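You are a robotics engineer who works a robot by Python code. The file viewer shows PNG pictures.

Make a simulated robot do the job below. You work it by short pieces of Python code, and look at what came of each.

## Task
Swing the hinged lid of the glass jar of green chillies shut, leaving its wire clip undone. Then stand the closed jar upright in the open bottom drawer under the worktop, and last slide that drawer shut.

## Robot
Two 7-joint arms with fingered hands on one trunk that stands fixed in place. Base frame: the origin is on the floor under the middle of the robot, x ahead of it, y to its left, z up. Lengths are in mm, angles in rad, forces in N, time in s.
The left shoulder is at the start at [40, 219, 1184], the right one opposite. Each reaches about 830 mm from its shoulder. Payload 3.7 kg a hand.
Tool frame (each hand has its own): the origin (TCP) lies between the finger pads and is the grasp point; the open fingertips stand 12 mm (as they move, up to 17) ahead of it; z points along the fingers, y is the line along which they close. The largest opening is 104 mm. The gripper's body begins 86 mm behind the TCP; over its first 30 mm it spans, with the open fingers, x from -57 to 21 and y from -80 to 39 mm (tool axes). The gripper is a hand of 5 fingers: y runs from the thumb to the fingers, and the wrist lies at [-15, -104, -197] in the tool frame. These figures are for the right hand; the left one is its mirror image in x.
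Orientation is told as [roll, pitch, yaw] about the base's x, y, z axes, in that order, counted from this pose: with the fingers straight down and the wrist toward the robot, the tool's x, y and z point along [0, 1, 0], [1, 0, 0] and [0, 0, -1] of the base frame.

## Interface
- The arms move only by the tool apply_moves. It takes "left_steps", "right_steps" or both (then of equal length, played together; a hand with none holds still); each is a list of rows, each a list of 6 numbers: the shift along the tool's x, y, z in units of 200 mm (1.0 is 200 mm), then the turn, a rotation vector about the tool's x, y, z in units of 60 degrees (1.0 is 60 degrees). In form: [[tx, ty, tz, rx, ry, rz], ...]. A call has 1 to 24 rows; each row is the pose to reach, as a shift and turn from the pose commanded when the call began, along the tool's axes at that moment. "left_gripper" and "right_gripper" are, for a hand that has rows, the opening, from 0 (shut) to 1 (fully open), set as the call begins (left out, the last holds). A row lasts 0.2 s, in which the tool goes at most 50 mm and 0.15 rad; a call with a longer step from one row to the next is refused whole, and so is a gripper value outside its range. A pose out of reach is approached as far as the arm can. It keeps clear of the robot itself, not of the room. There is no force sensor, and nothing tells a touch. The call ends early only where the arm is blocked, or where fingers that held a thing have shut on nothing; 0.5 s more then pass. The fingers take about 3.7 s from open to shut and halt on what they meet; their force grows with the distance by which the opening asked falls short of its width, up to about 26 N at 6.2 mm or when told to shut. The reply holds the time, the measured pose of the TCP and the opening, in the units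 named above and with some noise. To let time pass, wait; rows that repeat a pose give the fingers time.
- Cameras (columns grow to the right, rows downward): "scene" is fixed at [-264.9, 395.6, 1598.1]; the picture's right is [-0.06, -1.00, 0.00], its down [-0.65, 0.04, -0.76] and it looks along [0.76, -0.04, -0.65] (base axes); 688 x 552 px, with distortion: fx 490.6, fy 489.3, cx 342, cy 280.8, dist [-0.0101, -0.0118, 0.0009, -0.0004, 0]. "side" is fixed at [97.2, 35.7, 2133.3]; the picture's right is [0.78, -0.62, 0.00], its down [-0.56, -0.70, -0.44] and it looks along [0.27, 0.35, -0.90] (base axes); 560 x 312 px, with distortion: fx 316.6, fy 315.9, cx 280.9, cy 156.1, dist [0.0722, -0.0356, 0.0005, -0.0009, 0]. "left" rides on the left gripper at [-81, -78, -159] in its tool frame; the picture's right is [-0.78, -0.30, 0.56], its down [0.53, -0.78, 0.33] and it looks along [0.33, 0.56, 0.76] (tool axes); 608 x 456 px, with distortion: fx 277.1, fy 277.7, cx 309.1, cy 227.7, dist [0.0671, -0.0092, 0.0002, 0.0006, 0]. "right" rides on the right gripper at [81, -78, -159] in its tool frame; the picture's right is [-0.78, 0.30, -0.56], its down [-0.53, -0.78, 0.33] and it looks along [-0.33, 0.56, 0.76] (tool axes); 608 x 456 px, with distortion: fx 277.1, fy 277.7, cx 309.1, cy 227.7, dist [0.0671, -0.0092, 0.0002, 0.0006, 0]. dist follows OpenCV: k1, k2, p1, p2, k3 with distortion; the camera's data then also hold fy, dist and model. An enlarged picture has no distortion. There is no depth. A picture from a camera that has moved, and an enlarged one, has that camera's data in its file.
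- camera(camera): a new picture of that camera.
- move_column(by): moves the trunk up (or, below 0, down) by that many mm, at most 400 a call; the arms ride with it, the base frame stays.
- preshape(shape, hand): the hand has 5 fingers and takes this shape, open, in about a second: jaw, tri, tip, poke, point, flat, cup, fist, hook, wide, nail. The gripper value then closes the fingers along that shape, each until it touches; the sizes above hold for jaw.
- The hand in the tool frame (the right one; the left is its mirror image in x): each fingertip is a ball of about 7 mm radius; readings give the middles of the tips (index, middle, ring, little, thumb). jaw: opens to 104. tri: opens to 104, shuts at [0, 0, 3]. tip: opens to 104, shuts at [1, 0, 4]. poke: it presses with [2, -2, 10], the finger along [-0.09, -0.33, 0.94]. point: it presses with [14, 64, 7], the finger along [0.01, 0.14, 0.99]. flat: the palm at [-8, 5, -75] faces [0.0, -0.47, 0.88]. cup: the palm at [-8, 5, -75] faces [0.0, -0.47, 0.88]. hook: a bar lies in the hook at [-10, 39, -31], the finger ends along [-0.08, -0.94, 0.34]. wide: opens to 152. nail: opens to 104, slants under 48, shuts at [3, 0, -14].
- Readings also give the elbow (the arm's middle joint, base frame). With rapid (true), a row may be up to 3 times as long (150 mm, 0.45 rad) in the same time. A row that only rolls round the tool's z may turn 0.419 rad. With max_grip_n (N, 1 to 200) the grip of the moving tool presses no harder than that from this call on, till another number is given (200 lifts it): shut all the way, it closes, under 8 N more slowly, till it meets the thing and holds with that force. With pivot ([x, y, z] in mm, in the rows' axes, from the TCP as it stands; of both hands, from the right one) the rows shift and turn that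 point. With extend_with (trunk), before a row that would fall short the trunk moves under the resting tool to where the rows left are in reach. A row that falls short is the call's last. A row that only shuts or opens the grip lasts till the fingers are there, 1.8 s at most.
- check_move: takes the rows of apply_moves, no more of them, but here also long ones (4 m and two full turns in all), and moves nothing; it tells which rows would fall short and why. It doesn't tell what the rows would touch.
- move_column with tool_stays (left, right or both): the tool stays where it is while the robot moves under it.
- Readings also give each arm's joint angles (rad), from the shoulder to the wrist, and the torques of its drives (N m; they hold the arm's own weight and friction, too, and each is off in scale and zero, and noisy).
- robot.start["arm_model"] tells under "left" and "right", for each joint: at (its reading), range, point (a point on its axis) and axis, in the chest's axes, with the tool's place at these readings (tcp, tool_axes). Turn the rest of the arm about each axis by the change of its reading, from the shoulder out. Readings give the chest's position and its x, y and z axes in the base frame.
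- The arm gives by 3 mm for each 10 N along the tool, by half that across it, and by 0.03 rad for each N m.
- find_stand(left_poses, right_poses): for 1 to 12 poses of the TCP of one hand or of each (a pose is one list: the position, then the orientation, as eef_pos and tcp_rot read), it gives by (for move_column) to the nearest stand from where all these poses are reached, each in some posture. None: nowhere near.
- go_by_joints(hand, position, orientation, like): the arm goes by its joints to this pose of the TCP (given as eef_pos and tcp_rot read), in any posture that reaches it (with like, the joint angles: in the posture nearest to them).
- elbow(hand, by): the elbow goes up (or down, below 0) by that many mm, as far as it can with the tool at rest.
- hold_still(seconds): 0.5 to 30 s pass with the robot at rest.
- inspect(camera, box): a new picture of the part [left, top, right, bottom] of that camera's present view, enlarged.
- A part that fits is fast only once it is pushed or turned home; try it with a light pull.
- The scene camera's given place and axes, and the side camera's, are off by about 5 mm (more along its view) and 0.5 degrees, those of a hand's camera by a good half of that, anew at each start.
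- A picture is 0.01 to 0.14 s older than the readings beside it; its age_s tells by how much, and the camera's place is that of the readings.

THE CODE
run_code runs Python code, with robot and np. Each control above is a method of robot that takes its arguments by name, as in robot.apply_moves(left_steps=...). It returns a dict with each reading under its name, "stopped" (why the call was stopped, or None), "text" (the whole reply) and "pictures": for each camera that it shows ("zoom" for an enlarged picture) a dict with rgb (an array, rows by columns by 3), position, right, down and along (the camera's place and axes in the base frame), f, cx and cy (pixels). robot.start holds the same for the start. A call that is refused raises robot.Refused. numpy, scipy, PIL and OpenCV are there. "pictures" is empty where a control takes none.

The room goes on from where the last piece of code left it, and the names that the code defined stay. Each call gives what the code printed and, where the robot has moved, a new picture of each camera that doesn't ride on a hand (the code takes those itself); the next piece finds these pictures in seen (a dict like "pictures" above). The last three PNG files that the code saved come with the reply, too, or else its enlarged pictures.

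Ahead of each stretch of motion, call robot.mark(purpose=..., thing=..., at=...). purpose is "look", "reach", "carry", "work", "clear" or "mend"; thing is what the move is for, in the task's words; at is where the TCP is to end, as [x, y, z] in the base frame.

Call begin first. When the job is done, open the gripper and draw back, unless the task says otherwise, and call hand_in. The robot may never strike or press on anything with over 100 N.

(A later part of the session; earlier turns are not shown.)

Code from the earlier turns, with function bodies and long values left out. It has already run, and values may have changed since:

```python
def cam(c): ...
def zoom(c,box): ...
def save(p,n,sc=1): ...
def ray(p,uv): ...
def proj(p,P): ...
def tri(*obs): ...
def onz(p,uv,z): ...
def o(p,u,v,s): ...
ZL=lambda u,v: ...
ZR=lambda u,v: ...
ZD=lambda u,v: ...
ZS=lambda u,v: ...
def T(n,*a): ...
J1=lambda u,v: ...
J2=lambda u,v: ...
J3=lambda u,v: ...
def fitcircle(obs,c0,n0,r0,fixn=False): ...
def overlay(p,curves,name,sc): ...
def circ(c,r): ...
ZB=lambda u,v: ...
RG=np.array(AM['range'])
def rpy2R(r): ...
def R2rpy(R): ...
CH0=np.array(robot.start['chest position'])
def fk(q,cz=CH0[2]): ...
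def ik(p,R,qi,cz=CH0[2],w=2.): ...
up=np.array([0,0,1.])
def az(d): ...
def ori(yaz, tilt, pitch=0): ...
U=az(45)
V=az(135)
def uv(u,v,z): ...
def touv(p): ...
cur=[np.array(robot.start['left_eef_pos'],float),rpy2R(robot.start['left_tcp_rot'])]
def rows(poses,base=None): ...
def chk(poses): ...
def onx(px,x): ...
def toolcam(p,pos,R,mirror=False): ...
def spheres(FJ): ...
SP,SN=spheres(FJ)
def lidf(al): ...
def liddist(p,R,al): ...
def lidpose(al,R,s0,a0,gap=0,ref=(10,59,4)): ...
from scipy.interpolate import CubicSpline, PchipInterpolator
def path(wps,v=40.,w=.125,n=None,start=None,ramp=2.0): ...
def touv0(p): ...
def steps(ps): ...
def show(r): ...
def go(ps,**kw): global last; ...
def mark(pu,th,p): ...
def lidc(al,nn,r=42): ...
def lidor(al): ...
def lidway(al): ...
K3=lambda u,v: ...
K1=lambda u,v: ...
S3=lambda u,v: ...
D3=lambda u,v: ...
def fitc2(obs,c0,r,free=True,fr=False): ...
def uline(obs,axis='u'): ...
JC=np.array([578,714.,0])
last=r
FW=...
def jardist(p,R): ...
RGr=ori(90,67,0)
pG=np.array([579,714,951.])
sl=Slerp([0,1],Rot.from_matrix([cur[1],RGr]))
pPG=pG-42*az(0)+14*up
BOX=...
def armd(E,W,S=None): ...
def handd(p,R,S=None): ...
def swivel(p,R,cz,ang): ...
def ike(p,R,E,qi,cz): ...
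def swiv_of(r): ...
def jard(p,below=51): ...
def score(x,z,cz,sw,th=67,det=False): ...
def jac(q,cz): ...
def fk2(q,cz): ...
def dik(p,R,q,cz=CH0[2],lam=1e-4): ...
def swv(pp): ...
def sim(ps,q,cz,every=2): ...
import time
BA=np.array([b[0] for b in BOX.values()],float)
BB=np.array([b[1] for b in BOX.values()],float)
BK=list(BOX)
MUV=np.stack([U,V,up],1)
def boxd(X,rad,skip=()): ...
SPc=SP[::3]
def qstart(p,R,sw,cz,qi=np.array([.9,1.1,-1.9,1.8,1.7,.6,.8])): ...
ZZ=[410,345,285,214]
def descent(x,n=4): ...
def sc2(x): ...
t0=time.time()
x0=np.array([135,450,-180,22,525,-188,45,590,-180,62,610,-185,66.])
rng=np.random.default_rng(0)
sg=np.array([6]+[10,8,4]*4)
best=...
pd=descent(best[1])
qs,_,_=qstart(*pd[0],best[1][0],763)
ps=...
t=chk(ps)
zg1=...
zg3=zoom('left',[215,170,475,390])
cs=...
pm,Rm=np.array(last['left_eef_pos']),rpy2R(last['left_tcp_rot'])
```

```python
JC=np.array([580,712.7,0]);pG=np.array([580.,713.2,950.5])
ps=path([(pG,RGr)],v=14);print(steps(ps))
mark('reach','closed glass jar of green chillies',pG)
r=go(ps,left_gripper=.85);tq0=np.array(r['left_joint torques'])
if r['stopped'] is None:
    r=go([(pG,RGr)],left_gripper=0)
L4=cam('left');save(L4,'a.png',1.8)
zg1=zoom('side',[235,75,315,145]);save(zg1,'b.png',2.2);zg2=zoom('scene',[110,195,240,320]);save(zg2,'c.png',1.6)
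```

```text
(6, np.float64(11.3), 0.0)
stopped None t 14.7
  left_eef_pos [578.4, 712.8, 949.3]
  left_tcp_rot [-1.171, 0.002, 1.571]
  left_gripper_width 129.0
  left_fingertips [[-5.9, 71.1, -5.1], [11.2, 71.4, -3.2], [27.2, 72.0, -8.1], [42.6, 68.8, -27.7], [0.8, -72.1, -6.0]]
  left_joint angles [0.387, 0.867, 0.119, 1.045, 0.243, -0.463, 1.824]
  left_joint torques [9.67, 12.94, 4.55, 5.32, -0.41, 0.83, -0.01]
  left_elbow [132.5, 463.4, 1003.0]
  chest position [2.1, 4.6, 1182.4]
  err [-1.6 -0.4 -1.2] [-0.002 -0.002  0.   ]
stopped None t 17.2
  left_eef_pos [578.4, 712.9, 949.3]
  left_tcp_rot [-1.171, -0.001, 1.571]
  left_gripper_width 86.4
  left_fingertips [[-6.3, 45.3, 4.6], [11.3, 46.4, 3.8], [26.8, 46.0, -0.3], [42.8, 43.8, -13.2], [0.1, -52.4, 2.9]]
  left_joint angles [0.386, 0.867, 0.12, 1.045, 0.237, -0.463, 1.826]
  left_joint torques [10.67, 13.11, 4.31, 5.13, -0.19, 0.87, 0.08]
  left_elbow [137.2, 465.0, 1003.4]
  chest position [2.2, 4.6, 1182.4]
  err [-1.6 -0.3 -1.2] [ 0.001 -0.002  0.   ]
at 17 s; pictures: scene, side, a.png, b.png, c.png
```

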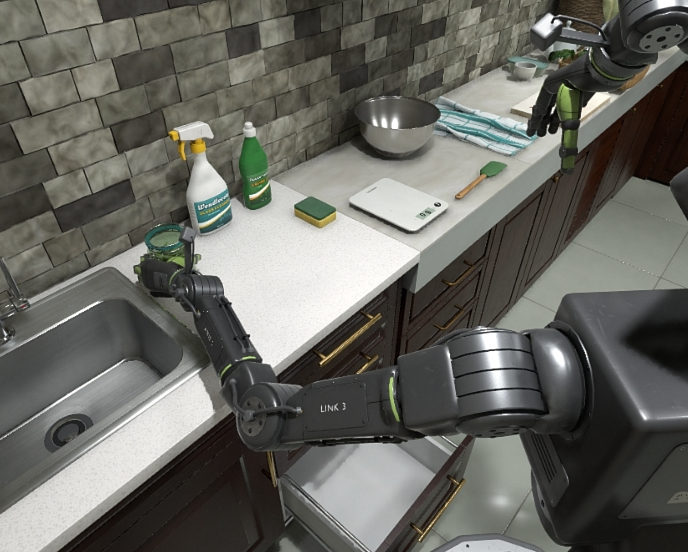

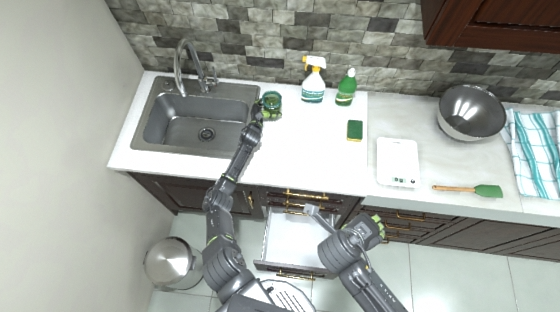

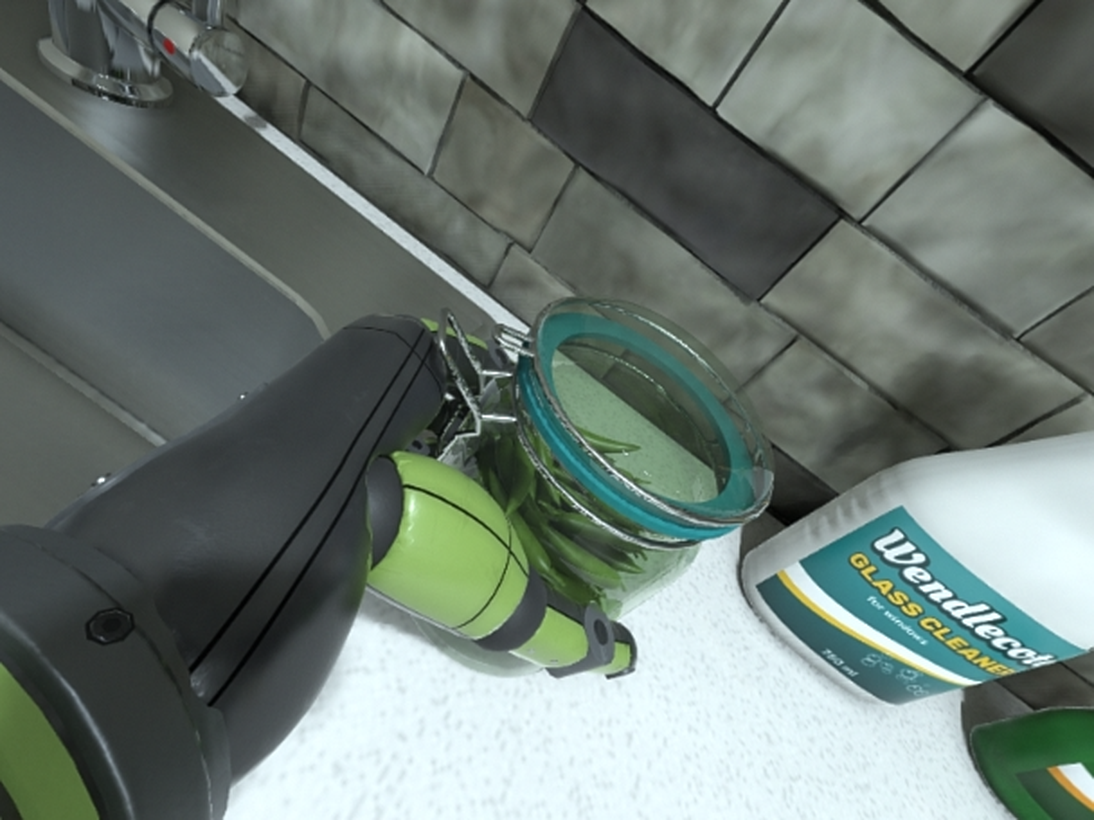

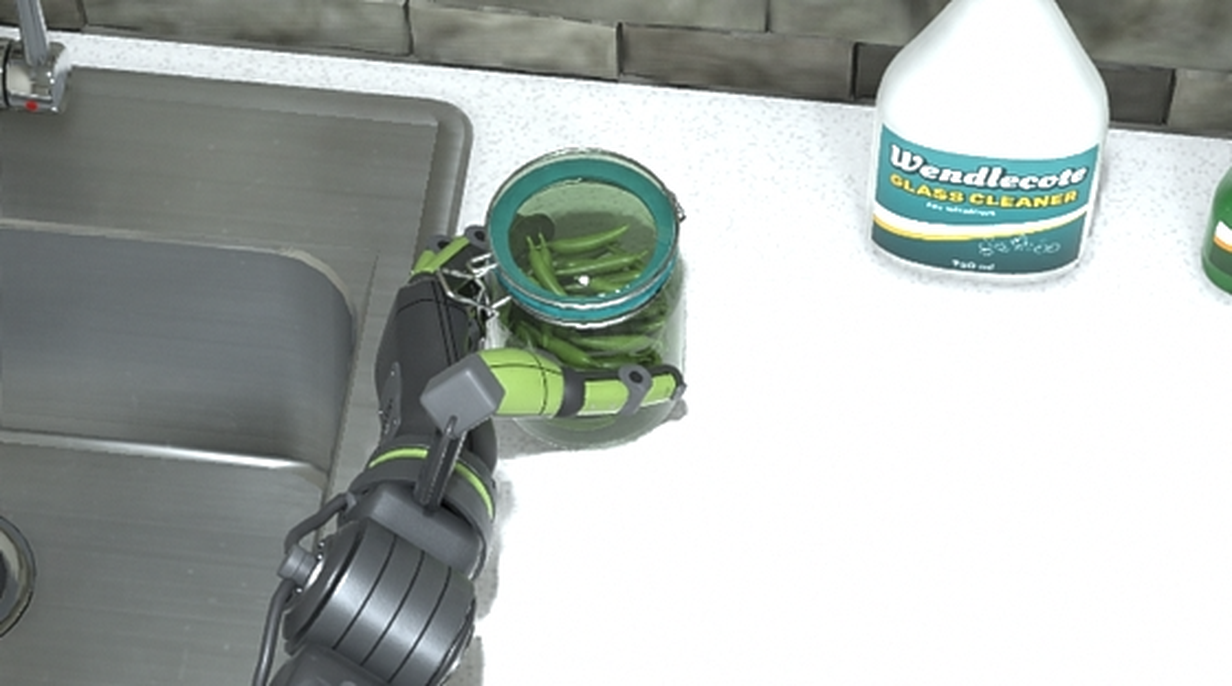

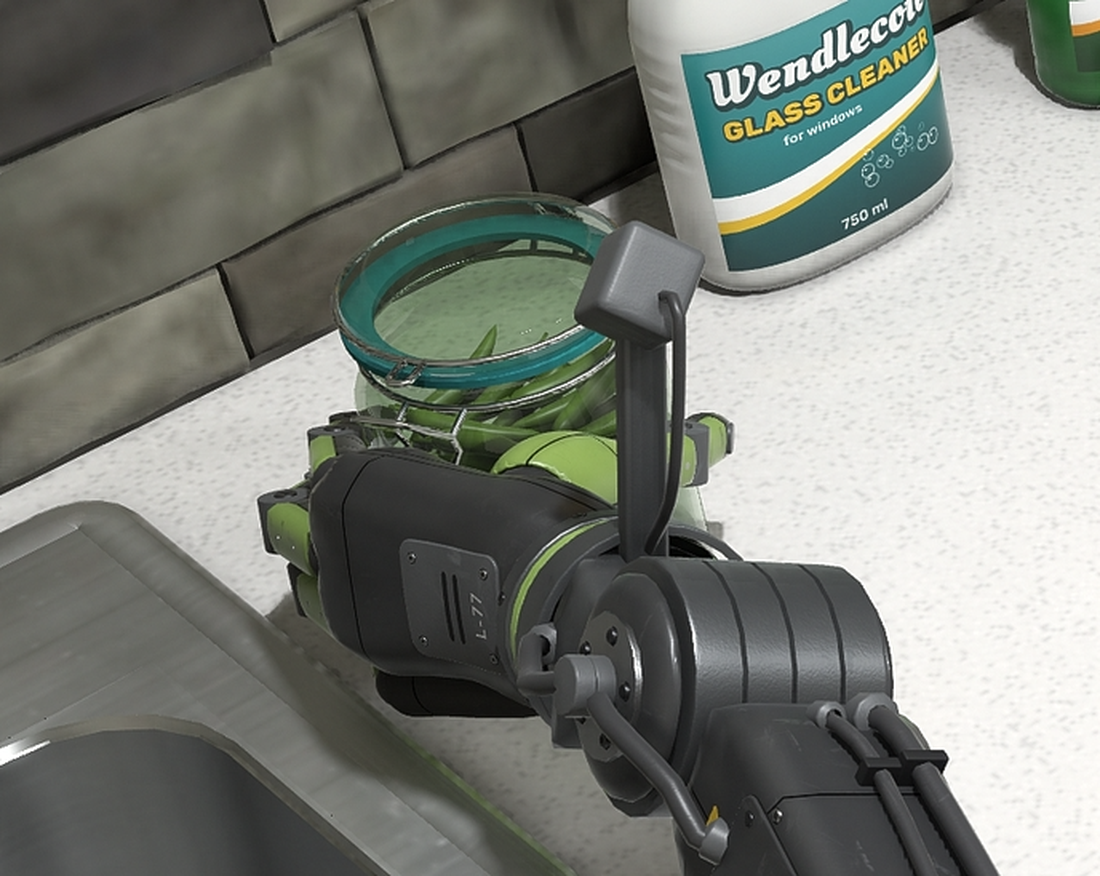

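```python
zh0=zoom('left',[205,150,455,390])
mark('carry','closed glass jar of green chillies',uv(605,-190,221))
ps=path([(pG+42*up-4*U,RGr)],v=12);print(steps(ps))
r=go(ps);tq1=np.array(r['left_joint torques'])
zh1=zoom('left',[205,150,455,390]);save(zh0,'a.png',1.8);save(zh1,'b.png',1.8)
zg2=zoom('scene',[105,180,235,305]);save(zg2,'c.png',1.6)
q=np.array(r['left_joint angles'])
pc=path([(uv(680,-50,1005),ori(58,67)),(uv(470,-160,975),ori(28,67)),(uv(448,-172,890),ori(22,67)),(uv(448,-172,760),ori(22,67))],v=35)
qc=sim(pc,q,CH0[2],3)
for sw in [80,90,100,110,120,130]:
    qc,e,pp=qstart(*pc[-1],sw,CH0[2],qc);print(sw,qc.round(2),touv(pp[3]),armd(pp[3],pp[5]))
```

```text
(6, np.float64(10.5), 0.0)
stopped None t 18.8
  left_eef_pos [576.7, 709.8, 992.2]
  left_tcp_rot [-1.17, 0.002, 1.572]
  left_gripper_width 86.0
  left_fingertips [[-5.8, 46.3, 3.8], [12.7, 46.5, 3.9], [28.2, 45.9, 0.4], [43.2, 42.5, -13.1], [0.1, -52.4, 2.9]]
  left_joint angles [0.368, 0.927, 0.127, 1.161, 0.283, -0.576, 1.841]
  left_joint torques [12.7, 16.18, 6.13, 6.25, -0.37, 1.66, 0.07]
  left_elbow [126.1, 474.3, 1015.8]
  chest position [2.7, 3.8, 1183.4]
  err [-0.5 -0.6 -0.3] [-0.002 -0.001  0.001]
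[903.  89. 994.] E [ 426.  252. 1012.] sw 46 [ 0.34  0.93  0.13  1.2   0.3  -0.59  1.84] 1 (83.8, 'top') (52.5, 'top') (14.7, 'top')
[ 823.   37. 1002.] E [ 393.  296. 1007.] sw 54 [ 0.04  0.97  0.24  1.56  0.42 -0.64  1.86] 0 (94.7, 'top') (60.9, 'top') (23.0, 'top')
[ 735.  -18. 1005.] E [ 368.  324. 1008.] sw 59 [-0.17  0.97  0.32  1.85  0.5  -0.64  1.85] 0 (109.4, 'top') (63.7, 'top') (25.8, 'top')
[ 642.  -71. 1004.] E [ 351.  339. 1009.] sw 62 [-0.3   0.97  0.31  2.07  0.55 -0.62  1.82] 0 (116.3, 'top') (63.0, 'top') (25.1, 'top')
[ 535. -127.  994.] E [342. 337. 999.] sw 62 [-0.31  0.93  0.18  2.27  0.52 -0.62  1.79] 0 (136.0, 'top') (52.8, 'top') (20.3, 'top')
[ 466. -162.  971.] E [ 353.  331. 1002.] sw 66 [-0.26  0.96 -0.03  2.29  0.55 -0.5   1.71] 0 (134.5, 'top') (40.4, 'top') (55.9, 'top')
[ 448. -172.  865.] E [343. 318. 981.] sw 69 [-0.21  0.9  -0.31  2.02  0.51 -0.19  1.55] 0 (82.4, 'top') (41.4, 'top') (62.4, 'top')
[ 448. -172.  769.] E [336. 293. 955.] sw 72 [-0.13  0.8  -0.52  1.7   0.48  0.06  1.48] 0 (83.2, 'handles') (34.1, 'handles') (57.6, 'handles')
[ 448. -172.  760.] E [336. 290. 952.] sw 72 [-0.11  0.79 -0.54  1.67  0.47  0.08  1.48] 0 (81.6, 'handles') (34.1, 'handles') (56.0, 'handles')
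80 [-0.04  0.87 -0.69  1.67  1.13  0.16  0.91] [358. 288. 967.] (81.5, 'handles')
90 [ 0.12  0.96 -0.93  1.67  1.42  0.29  0.72] [389. 281. 989.] (81.5, 'handles')
100 [ 0.31  1.02 -1.22  1.67  1.56  0.42  0.69] [ 415.  267. 1010.] (81.4, 'handles')
110 [ 0.55  1.04 -1.54  1.67  1.66  0.56  0.7 ] [ 440.  248. 1031.] (81.4, 'handles')
120 [ 0.79  1.02 -1.87  1.67  1.75  0.69  0.74] [ 460.  224. 1050.] (75.3, 'top')
130 [ 1.    0.97 -2.17  1.67  1.83  0.82  0.78] [ 476.  196. 1068.] (70.0, 'top')
at 19 s; pictures: scene, side, a.png, b.png, c.png
```

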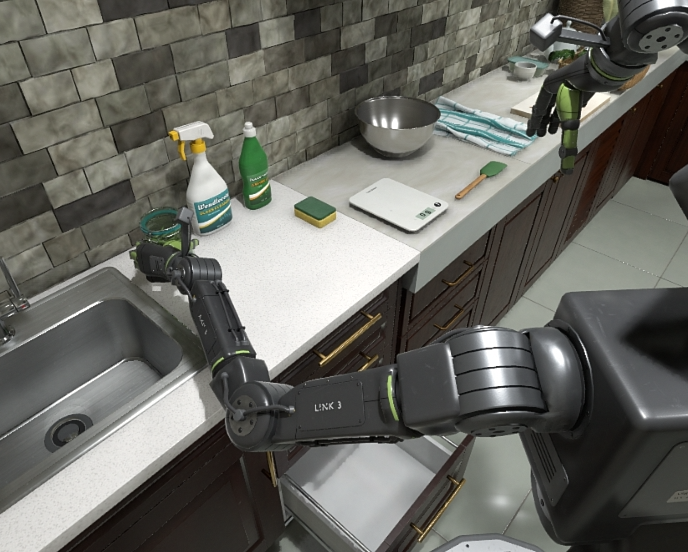

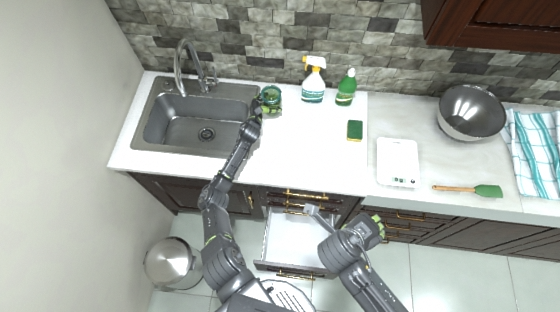

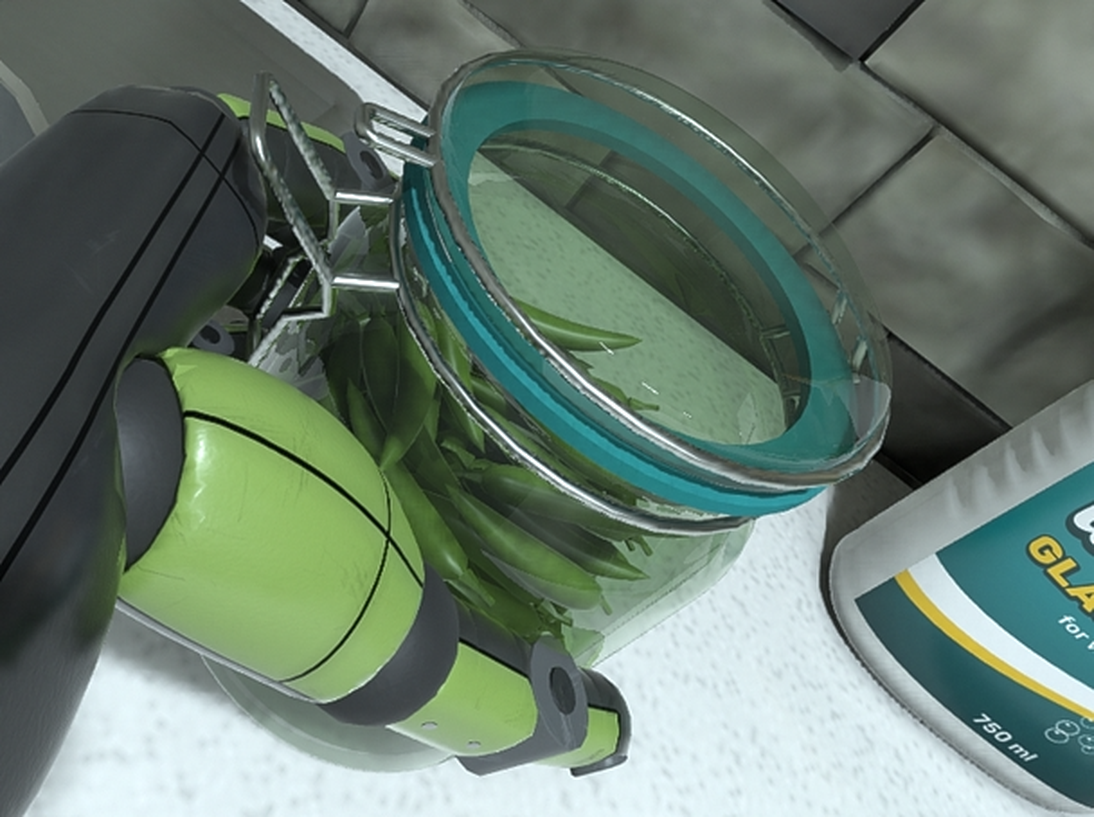

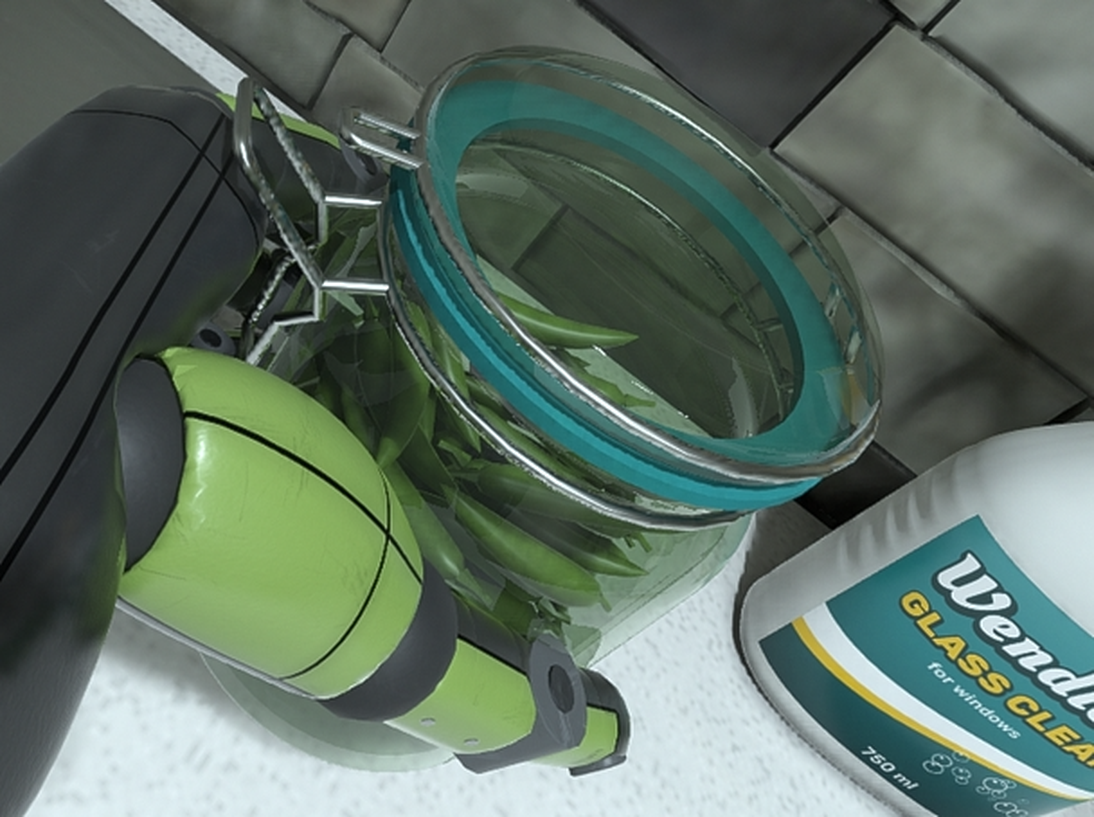

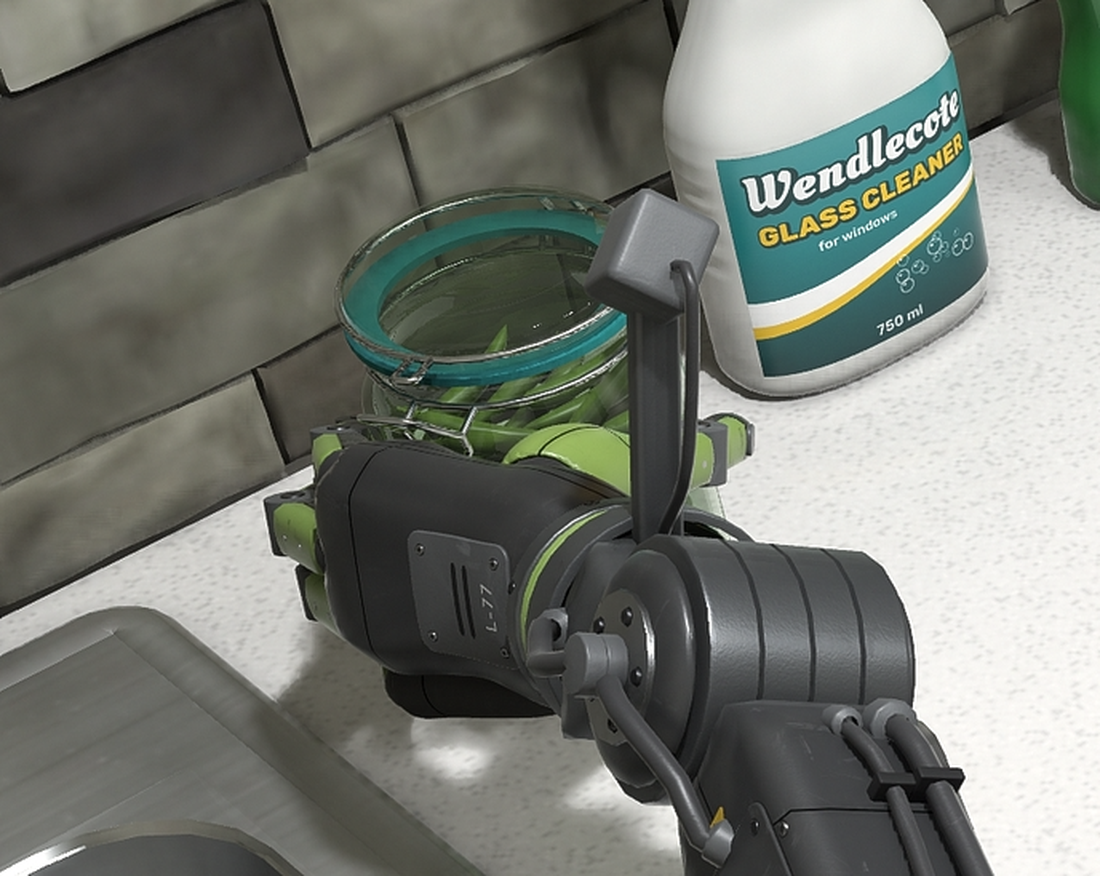

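```python
G3=lambda u,v:o(zg3,u,v,2);H0=lambda u,v:o(zh0,u,v,1.8);H1=lambda u,v:o(zh1,u,v,1.8)
print('standing',fitc2([G3(*a) for a in [(615,190),(630,270),(680,360),(750,445),(850,520),(950,552),(1030,535),(660,112),(780,125),(900,208),(980,305)]],[578,712,1017],43))
print('gripped',fitc2([H0(*a) for a in [(433,140),(455,225),(510,320),(590,400),(690,460),(790,484),(860,458),(480,66),(590,68),(700,130),(800,230)]],[578,712,1017],43))
print('lifted',fitc2([H1(*a) for a in [(418,145),(440,228),(495,318),(580,398),(680,455),(780,478),(850,450),(470,64),(580,66),(690,122),(790,220)]],[578,712,1057],43))
zq=zoom('side',[240,72,305,132]);
pm,Rm=np.array(last['left_eef_pos']),rpy2R(last['left_tcp_rot'])
cs=[circ(pm+[4,-3,h],r_) for h,r_ in [(-50,42),(0,44),(32,44),(66,43)]]
overlay(zq,cs,'a.png',2.4);overlay(zh1,[circ(pm+[0,-3,h],r_) for h,r_ in [(-52,42),(0,44),(30,44),(64,43)]],'b.png',1.8)
```

```text
standing (array([ 577.3,  713.9, 1011.8]), array([-0.8, -1.7]), np.float64(43.0), np.float64(0.76))
gripped (array([ 575.3,  714.8, 1009.9]), array([ 0.3, -1.1]), np.float64(43.0), np.float64(0.53))
lifted (array([ 572.8,  714. , 1053. ]), array([-1. , -0.6]), np.float64(43.0), np.float64(0.59))
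at 19 s; pictures: a.png, b.png
```

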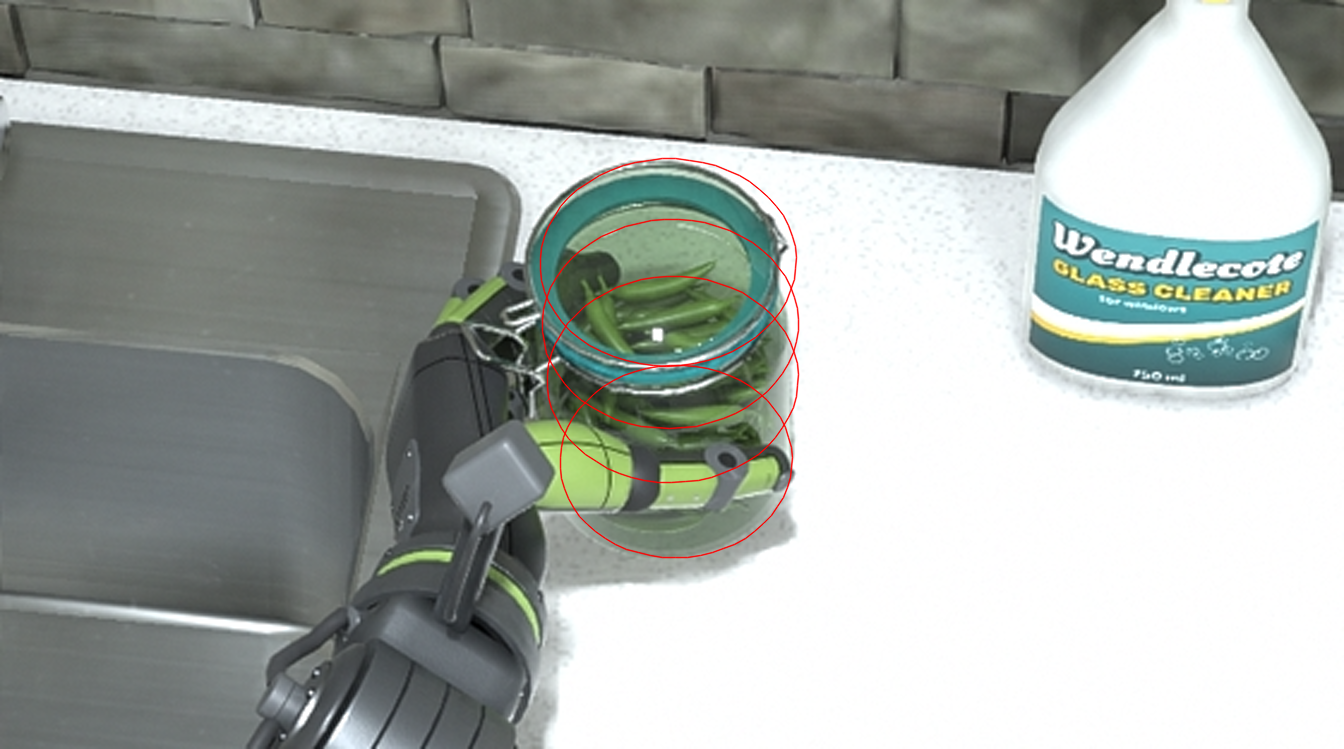

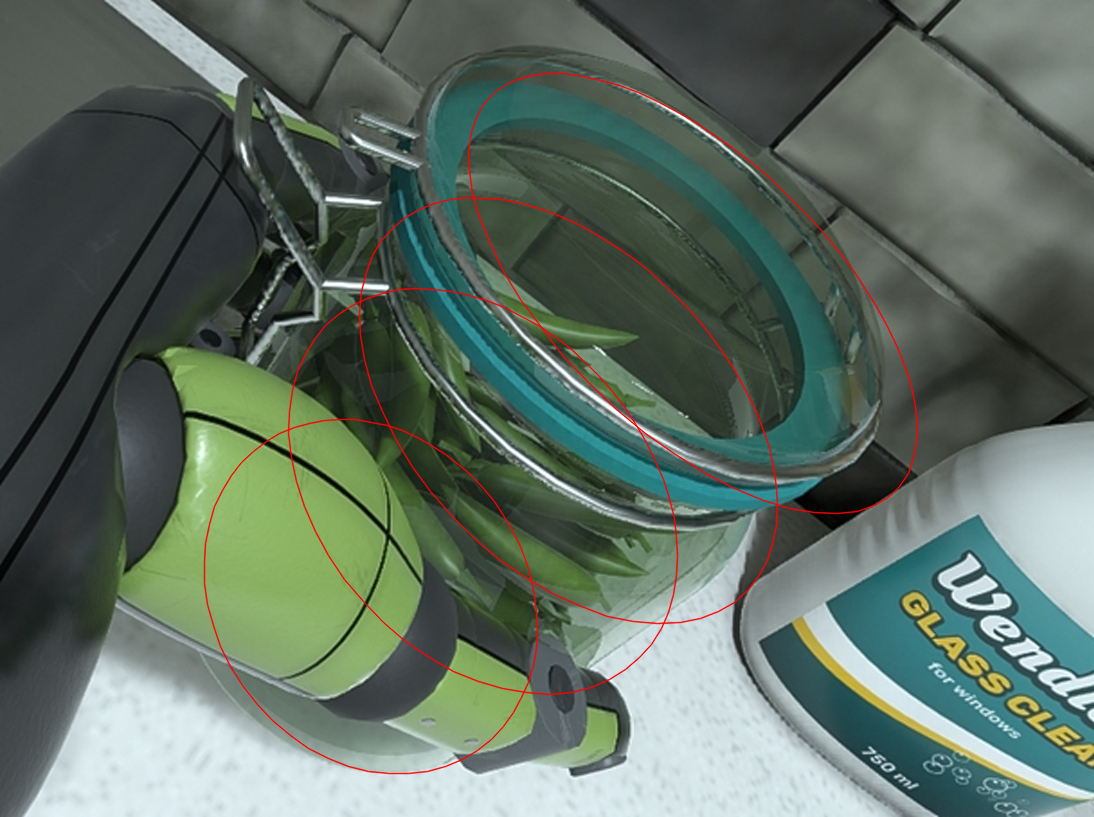

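```python
pc=path([(uv(680,-50,1005),ori(58,67)),(uv(470,-160,978),ori(28,67)),(uv(446,-172,890),ori(22,67)),(uv(446,-172,745),ori(22,67))],v=35,n=24,ramp=2.5)
t=chk(pc);print(t,steps(pc))
if t.startswith('every'):
    r=go(pc);print(touv(r['left_elbow']),swiv_of(r))
    zh2_=zoom('left',[205,150,455,390]);save(zh2_,'a.png',1.8)
    L5=cam('left');save(L5,'b.png',1.8)
    zz=zoom('side',[220,150,400,300]);save(zz,'c.png',2.2)
```

```text
every row is in reach
left fingertips at the last pose, as now bent (base frame): [[482.0, 206.0, 748.0], [481.0, 212.0, 732.0], [476.0, 221.0, 719.0], [467.0, 237.0, 710.0], [389.0, 171.0, 743.0]] (24, np.float64(41.2), 0.076)
stopped None t 24.0
  left_eef_pos [438.2, 193.6, 746.1]
  left_tcp_rot [-1.167, 0.0, 0.382]
  left_gripper_width 93.3
  left_fingertips [[-4.7, 44.9, 5.3], [12.3, 45.7, 4.3], [28.6, 44.2, 0.3], [43.2, 42.5, -13.1], [-0.3, -53.7, 2.6]]
  left_joint angles [-0.091, 0.785, -0.581, 1.614, 0.497, 0.129, 1.454]
  left_joint torques [6.72, 6.46, 6.04, 6.66, 0.11, 1.84, 0.08]
  left_elbow [35.6, 436.2, 949.7]
  chest position [1.5, 1.6, 1182.4]
  err [ 1.2 -0.1  1.1] [ 0.002  0.001 -0.002]
[334. 283. 950.] 74
at 24 s; pictures: scene, side, a.png, b.png, c.png
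```

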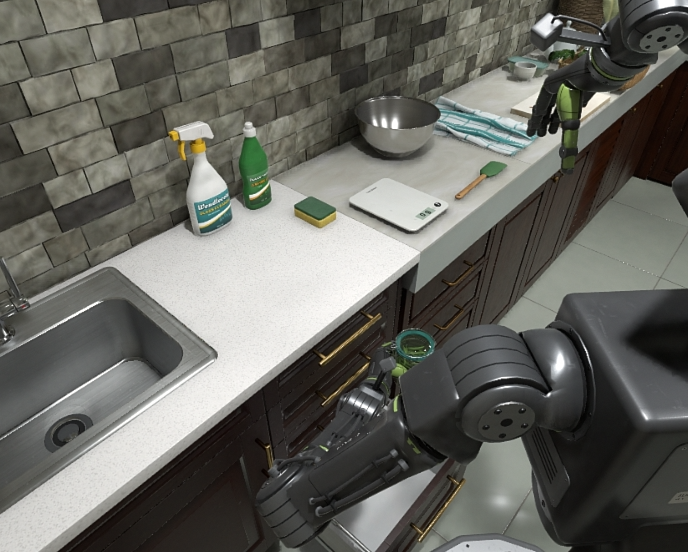

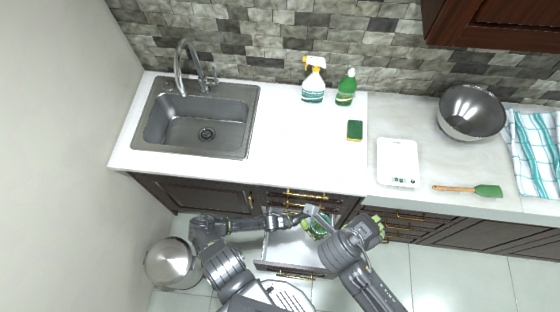

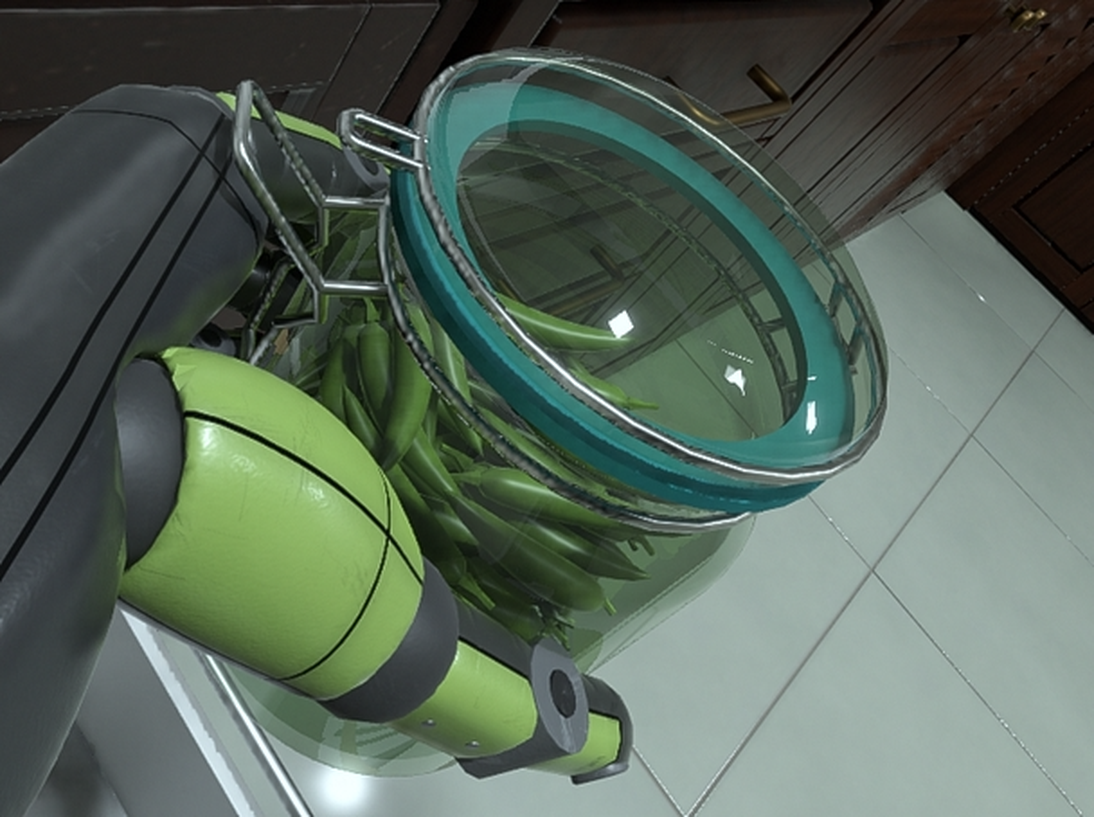

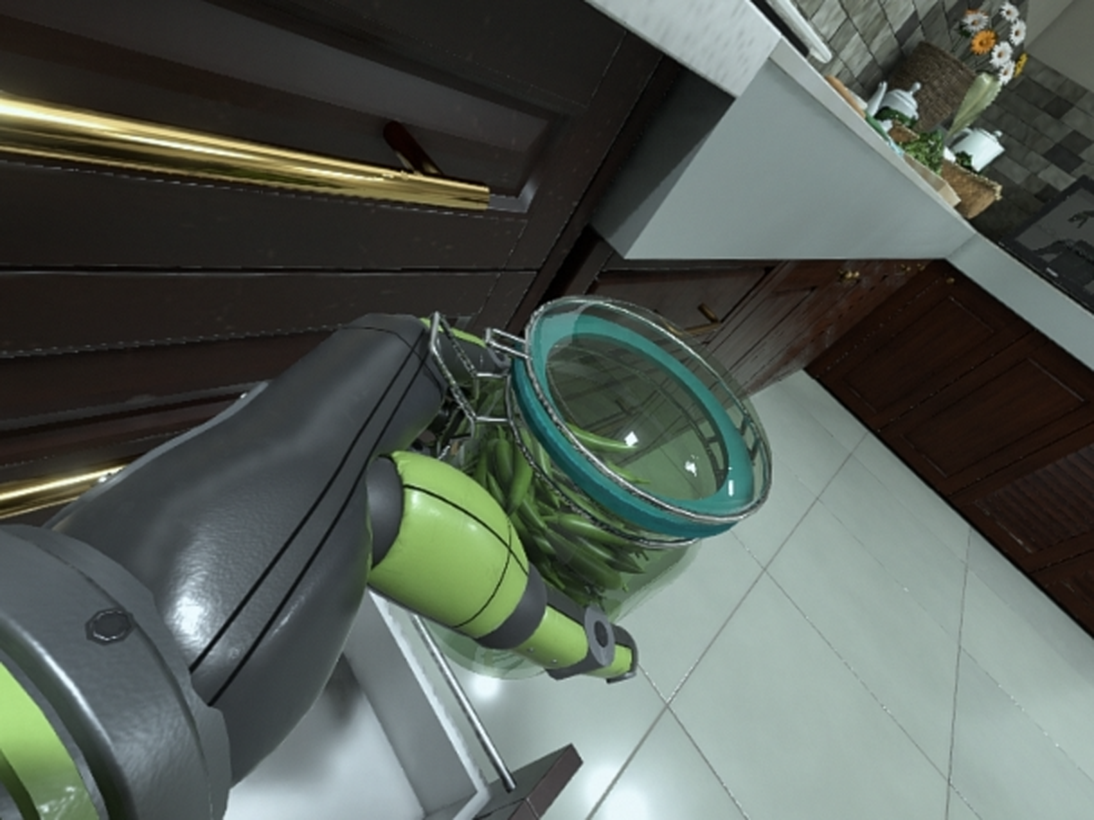

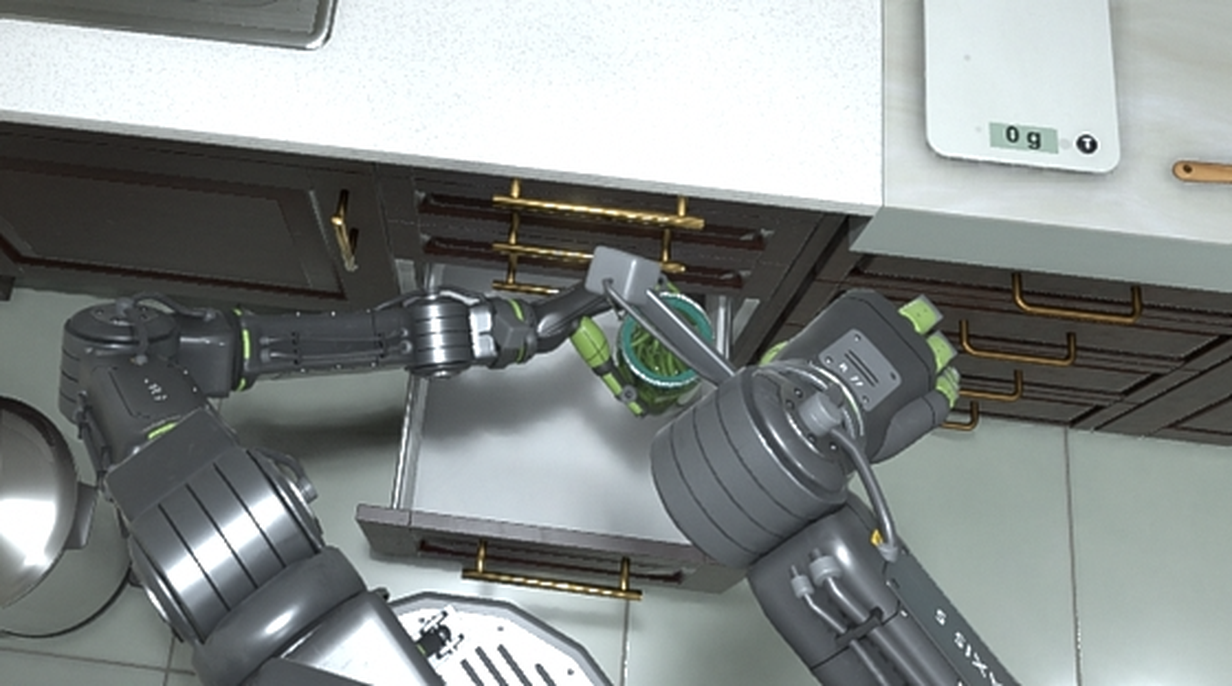

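```python
q=np.array(last['left_joint angles'])
p0=cur[0]-335*up
pd=path([(uv(522,-180,345),ori(48,67)),(uv(606,-186,300),ori(70,67))],v=20,start=(p0,cur[1]))
for sw in [115,125,135]:
    qs=q
    for s_ in np.linspace(80,sw,6): qs,e,pp=qstart(*cur,s_,CH0[2],qs)
    print('sw',sw,touv(pp[3]),[armd(pp[3]-h*up,pp[5]-h*up) for h in [0,100,200,300,335]])
    qd=sim(pd,qs,849,2)
    qe=sim(path([(uv(606,-186,212),ori(70,67))],v=10,start=(uv(606,-186,240),ori(70,67))),qd,789,4)
```

```text
sw 115 [ 446.  232. 1030.] [(80.5, 'top'), (62.1, 'top'), (61.3, 'doorh'), (57.4, 'doorh'), (46.7, 'front')]
[ 449. -172.  406.] E [445. 231. 692.] sw 114 [ 0.63  0.99 -1.69  1.6   1.69  0.65  0.74] 0 (44.8, 'front') (64.6, 'front') (59.8, 'railR')
[ 474. -175.  382.] E [436. 218. 670.] sw 111 [ 0.57  0.91 -1.65  1.51  1.83  0.74  0.66] 0 (33.0, 'railL') (76.5, 'cab') (56.7, 'railR')
[ 504. -178.  358.] E [423. 200. 647.] sw 106 [ 0.53  0.82 -1.6   1.39  1.98  0.83  0.61] 0 (25.0, 'railL') (74.0, 'cab') (50.8, 'cab')
[ 536. -181.  336.] E [410. 178. 626.] sw 100 [ 0.5   0.71 -1.55  1.25  2.09  0.89  0.59] 0 (31.8, 'front') (78.3, 'cab') (37.1, 'cab')
[ 570. -184.  317.] E [396. 150. 609.] sw 95 [ 0.5   0.6  -1.5   1.07  2.18  0.92  0.6 ] 0 (37.5, 'innerfront') (68.4, 'railR') (36.0, 'cab')
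[ 601. -186.  302.] E [382. 118. 596.] sw 90 [ 0.51  0.48 -1.46  0.86  2.25  0.92  0.62] 0 (40.7, 'front') (58.9, 'railR') (40.3, 'railR')
[ 606. -186.  300.] E [379. 112. 595.] sw 90 [ 0.52  0.47 -1.45  0.83  2.25  0.92  0.62] 0 (40.1, 'front') (57.6, 'railR') (40.0, 'railR')
[ 606. -186.  238.] E [378. 110. 534.] sw 90 [ 0.52  0.46 -1.46  0.81  2.25  0.91  0.63] 0 (23.3, 'railL') (57.6, 'railR') (40.0, 'railR')
[ 606. -186.  212.] E [355.  79. 522.] sw 92 [ 0.52  0.33 -1.49  0.55  2.16  0.86  0.8 ] 0 (4.5, 'front') (57.6, 'railR') (40.0, 'railR')
sw 125 [ 465.  206. 1048.] [(73.0, 'top'), (50.7, 'top'), (42.0, 'top'), (34.7, 'doorh'), (34.7, 'doorh')]
[ 449. -172.  406.] E [463. 204. 709.] sw 124 [ 0.84  0.96 -1.99  1.6   1.78  0.78  0.77] 0 (35.7, 'doorh') (64.6, 'front') (59.8, 'railR')
[ 474. -175.  382.] E [455. 191. 688.] sw 122 [ 0.77  0.88 -1.95  1.51  1.93  0.87  0.72] 0 (33.0, 'railL') (76.5, 'cab') (56.7, 'railR')
[ 504. -178.  358.] E [443. 174. 664.] sw 118 [ 0.71  0.79 -1.89  1.39  2.08  0.95  0.69] 0 (25.0, 'railL') (74.0, 'cab') (50.8, 'cab')
[ 536. -181.  336.] E [430. 154. 643.] sw 113 [ 0.66  0.7  -1.84  1.25  2.21  1.    0.68] 0 (31.8, 'front') (78.3, 'cab') (37.1, 'cab')
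[ 570. -184.  317.] E [414. 129. 625.] sw 108 [ 0.64  0.59 -1.78  1.07  2.32  1.01  0.69] 0 (37.5, 'innerfront') (68.4, 'railR') (36.0, 'cab')
[ 601. -186.  302.] E [397. 102. 610.] sw 104 [ 0.62  0.48 -1.73  0.86  2.41  0.99  0.7 ] 0 (41.6, 'innerfront') (58.9, 'railR') (40.3, 'railR')
[ 606. -186.  300.] E [394.  97. 608.] sw 104 [ 0.62  0.46 -1.72  0.83  2.42  0.99  0.71] 0 (42.8, 'innerfront') (57.6, 'railR') (40.0, 'railR')
[ 606. -186.  238.] E [392.  95. 547.] sw 104 [ 0.62  0.45 -1.73  0.81  2.42  0.98  0.72] 0 (32.1, 'railL') (57.6, 'railR') (40.0, 'railR')
[ 606. -186.  212.] E [364.  69. 530.] sw 105 [ 0.58  0.33 -1.75  0.55  2.36  0.91  0.86] 0 (12.9, 'front') (57.6, 'railR') (40.0, 'railR')
sw 135 [ 478.  176. 1063.] [(68.4, 'top'), (46.9, 'top'), (27.0, 'top'), (21.0, 'doorh'), (21.0, 'doorh')]
[ 449. -172.  406.] E [477. 175. 725.] sw 134 [ 1.01  0.89 -2.26  1.6   1.87  0.91  0.81] 0 (22.2, 'doorh') (64.6, 'front') (59.8, 'railR')
[ 474. -175.  382.] E [468. 163. 702.] sw 132 [ 0.93  0.83 -2.2   1.51  2.02  0.98  0.78] 0 (31.1, 'doorh') (76.5, 'cab') (56.7, 'railR')
[ 504. -178.  358.] E [456. 147. 678.] sw 128 [ 0.85  0.75 -2.14  1.39  2.18  1.05  0.77] 0 (25.0, 'railL') (74.0, 'cab') (50.8, 'cab')
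[ 536. -181.  336.] E [441. 129. 657.] sw 124 [ 0.79  0.66 -2.07  1.25  2.32  1.09  0.76] 0 (31.8, 'front') (78.3, 'cab') (37.1, 'cab')
[ 570. -184.  317.] E [425. 108. 637.] sw 119 [ 0.74  0.56 -2.01  1.07  2.45  1.08  0.77] 0 (37.5, 'innerfront') (68.4, 'railR') (36.0, 'cab')
[ 601. -186.  302.] E [406.  85. 621.] sw 116 [ 0.71  0.46 -1.95  0.86  2.55  1.05  0.78] 0 (41.6, 'innerfront') (58.9, 'railR') (40.3, 'railR')
[ 606. -186.  300.] E [403.  81. 619.] sw 115 [ 0.71  0.44 -1.94  0.83  2.56  1.04  0.79] 0 (42.8, 'innerfront') (57.6, 'railR') (40.0, 'railR')
[ 606. -186.  238.] E [401.  80. 557.] sw 115 [ 0.7   0.43 -1.94  0.81  2.56  1.03  0.79] 0 (37.1, 'innerfront') (57.6, 'railR') (40.0, 'railR')
[ 606. -186.  212.] E [369.  59. 536.] sw 117 [ 0.64  0.31 -1.96  0.55  2.52  0.95  0.91] 0 (18.2, 'front') (57.6, 'railR') (40.0, 'railR')
at 24 s; pictures: none, as the robot has not moved
```

```python
mark('carry','closed glass jar of green chillies',uv(600,-186,221))
r=robot.elbow(hand='left',by=100);last=r;show(r);print(touv(r['left_elbow']),swiv_of(r))
E=touv(r['left_elbow'])
if r['stopped'] is None and E[0]<480 and r['left_joint angles'][5]>.5 and np.linalg.norm(np.array(r['left_eef_pos'])-cur[0])<6:
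    r=robot.move_column(by=-325);last=r;cur[0]=cur[0]-325*up;show(r);print(r['trunk travel left (down, up)'],touv(r['left_elbow']),r['right_eef_pos'])
L6=cam('left');save(L6,'a.png',1.8)
R6=cam('right');save(R6,'b.png',1.8)
zz=zoom('scene',[245,350,495,552]);save(zz,'c.png',1.6)
```

```text
stopped None t 26.7
  left_eef_pos [438.1, 193.3, 746.0]
  left_tcp_rot [-1.17, 0.001, 0.384]
  left_gripper_width 93.3
  left_fingertips [[-4.7, 44.9, 5.3], [12.3, 45.7, 4.3], [28.6, 44.2, 0.3], [43.2, 42.5, -13.1], [-0.2, -54.9, 2.9]]
  left_joint angles [0.829, 0.979, -1.965, 1.618, 1.744, 0.747, 0.78]
  left_joint torques [10.31, 5.48, 6.08, 2.9, -0.73, 1.53, 0.13]
  left_elbow [177.3, 471.5, 1046.6]
  chest position [2.0, 2.7, 1183.1]
  err [ 1.1 -0.4  1. ] [-0.001  0.001  0.   ]
[ 459.  208. 1047.] 124
stopped None t 31.0
  left_eef_pos [437.6, 193.5, 420.5]
  left_tcp_rot [-1.17, 0.001, 0.384]
  left_gripper_width 94.8
  left_fingertips [[-4.7, 44.9, 5.3], [11.0, 45.9, 5.4], [28.6, 44.2, 0.3], [43.2, 42.5, -13.1], [-0.2, -53.7, 2.5]]
  left_joint angles [0.834, 0.979, -1.969, 1.616, 1.745, 0.745, 0.782]
  left_joint torques [10.96, 4.66, 5.95, 3.12, -0.62, 1.56, 0.1]
  left_elbow [172.9, 476.0, 723.9]
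  chest position [0.3, 1.7, 857.3]
  err [ 0.6 -0.2  0.5] [-0.001  0.001  0.   ]
[-96.0, 375.0] [459. 214. 724.] [353.2, 67.3, 971.4]
at 31 s; pictures: scene, side, a.png, b.png, c.png
```

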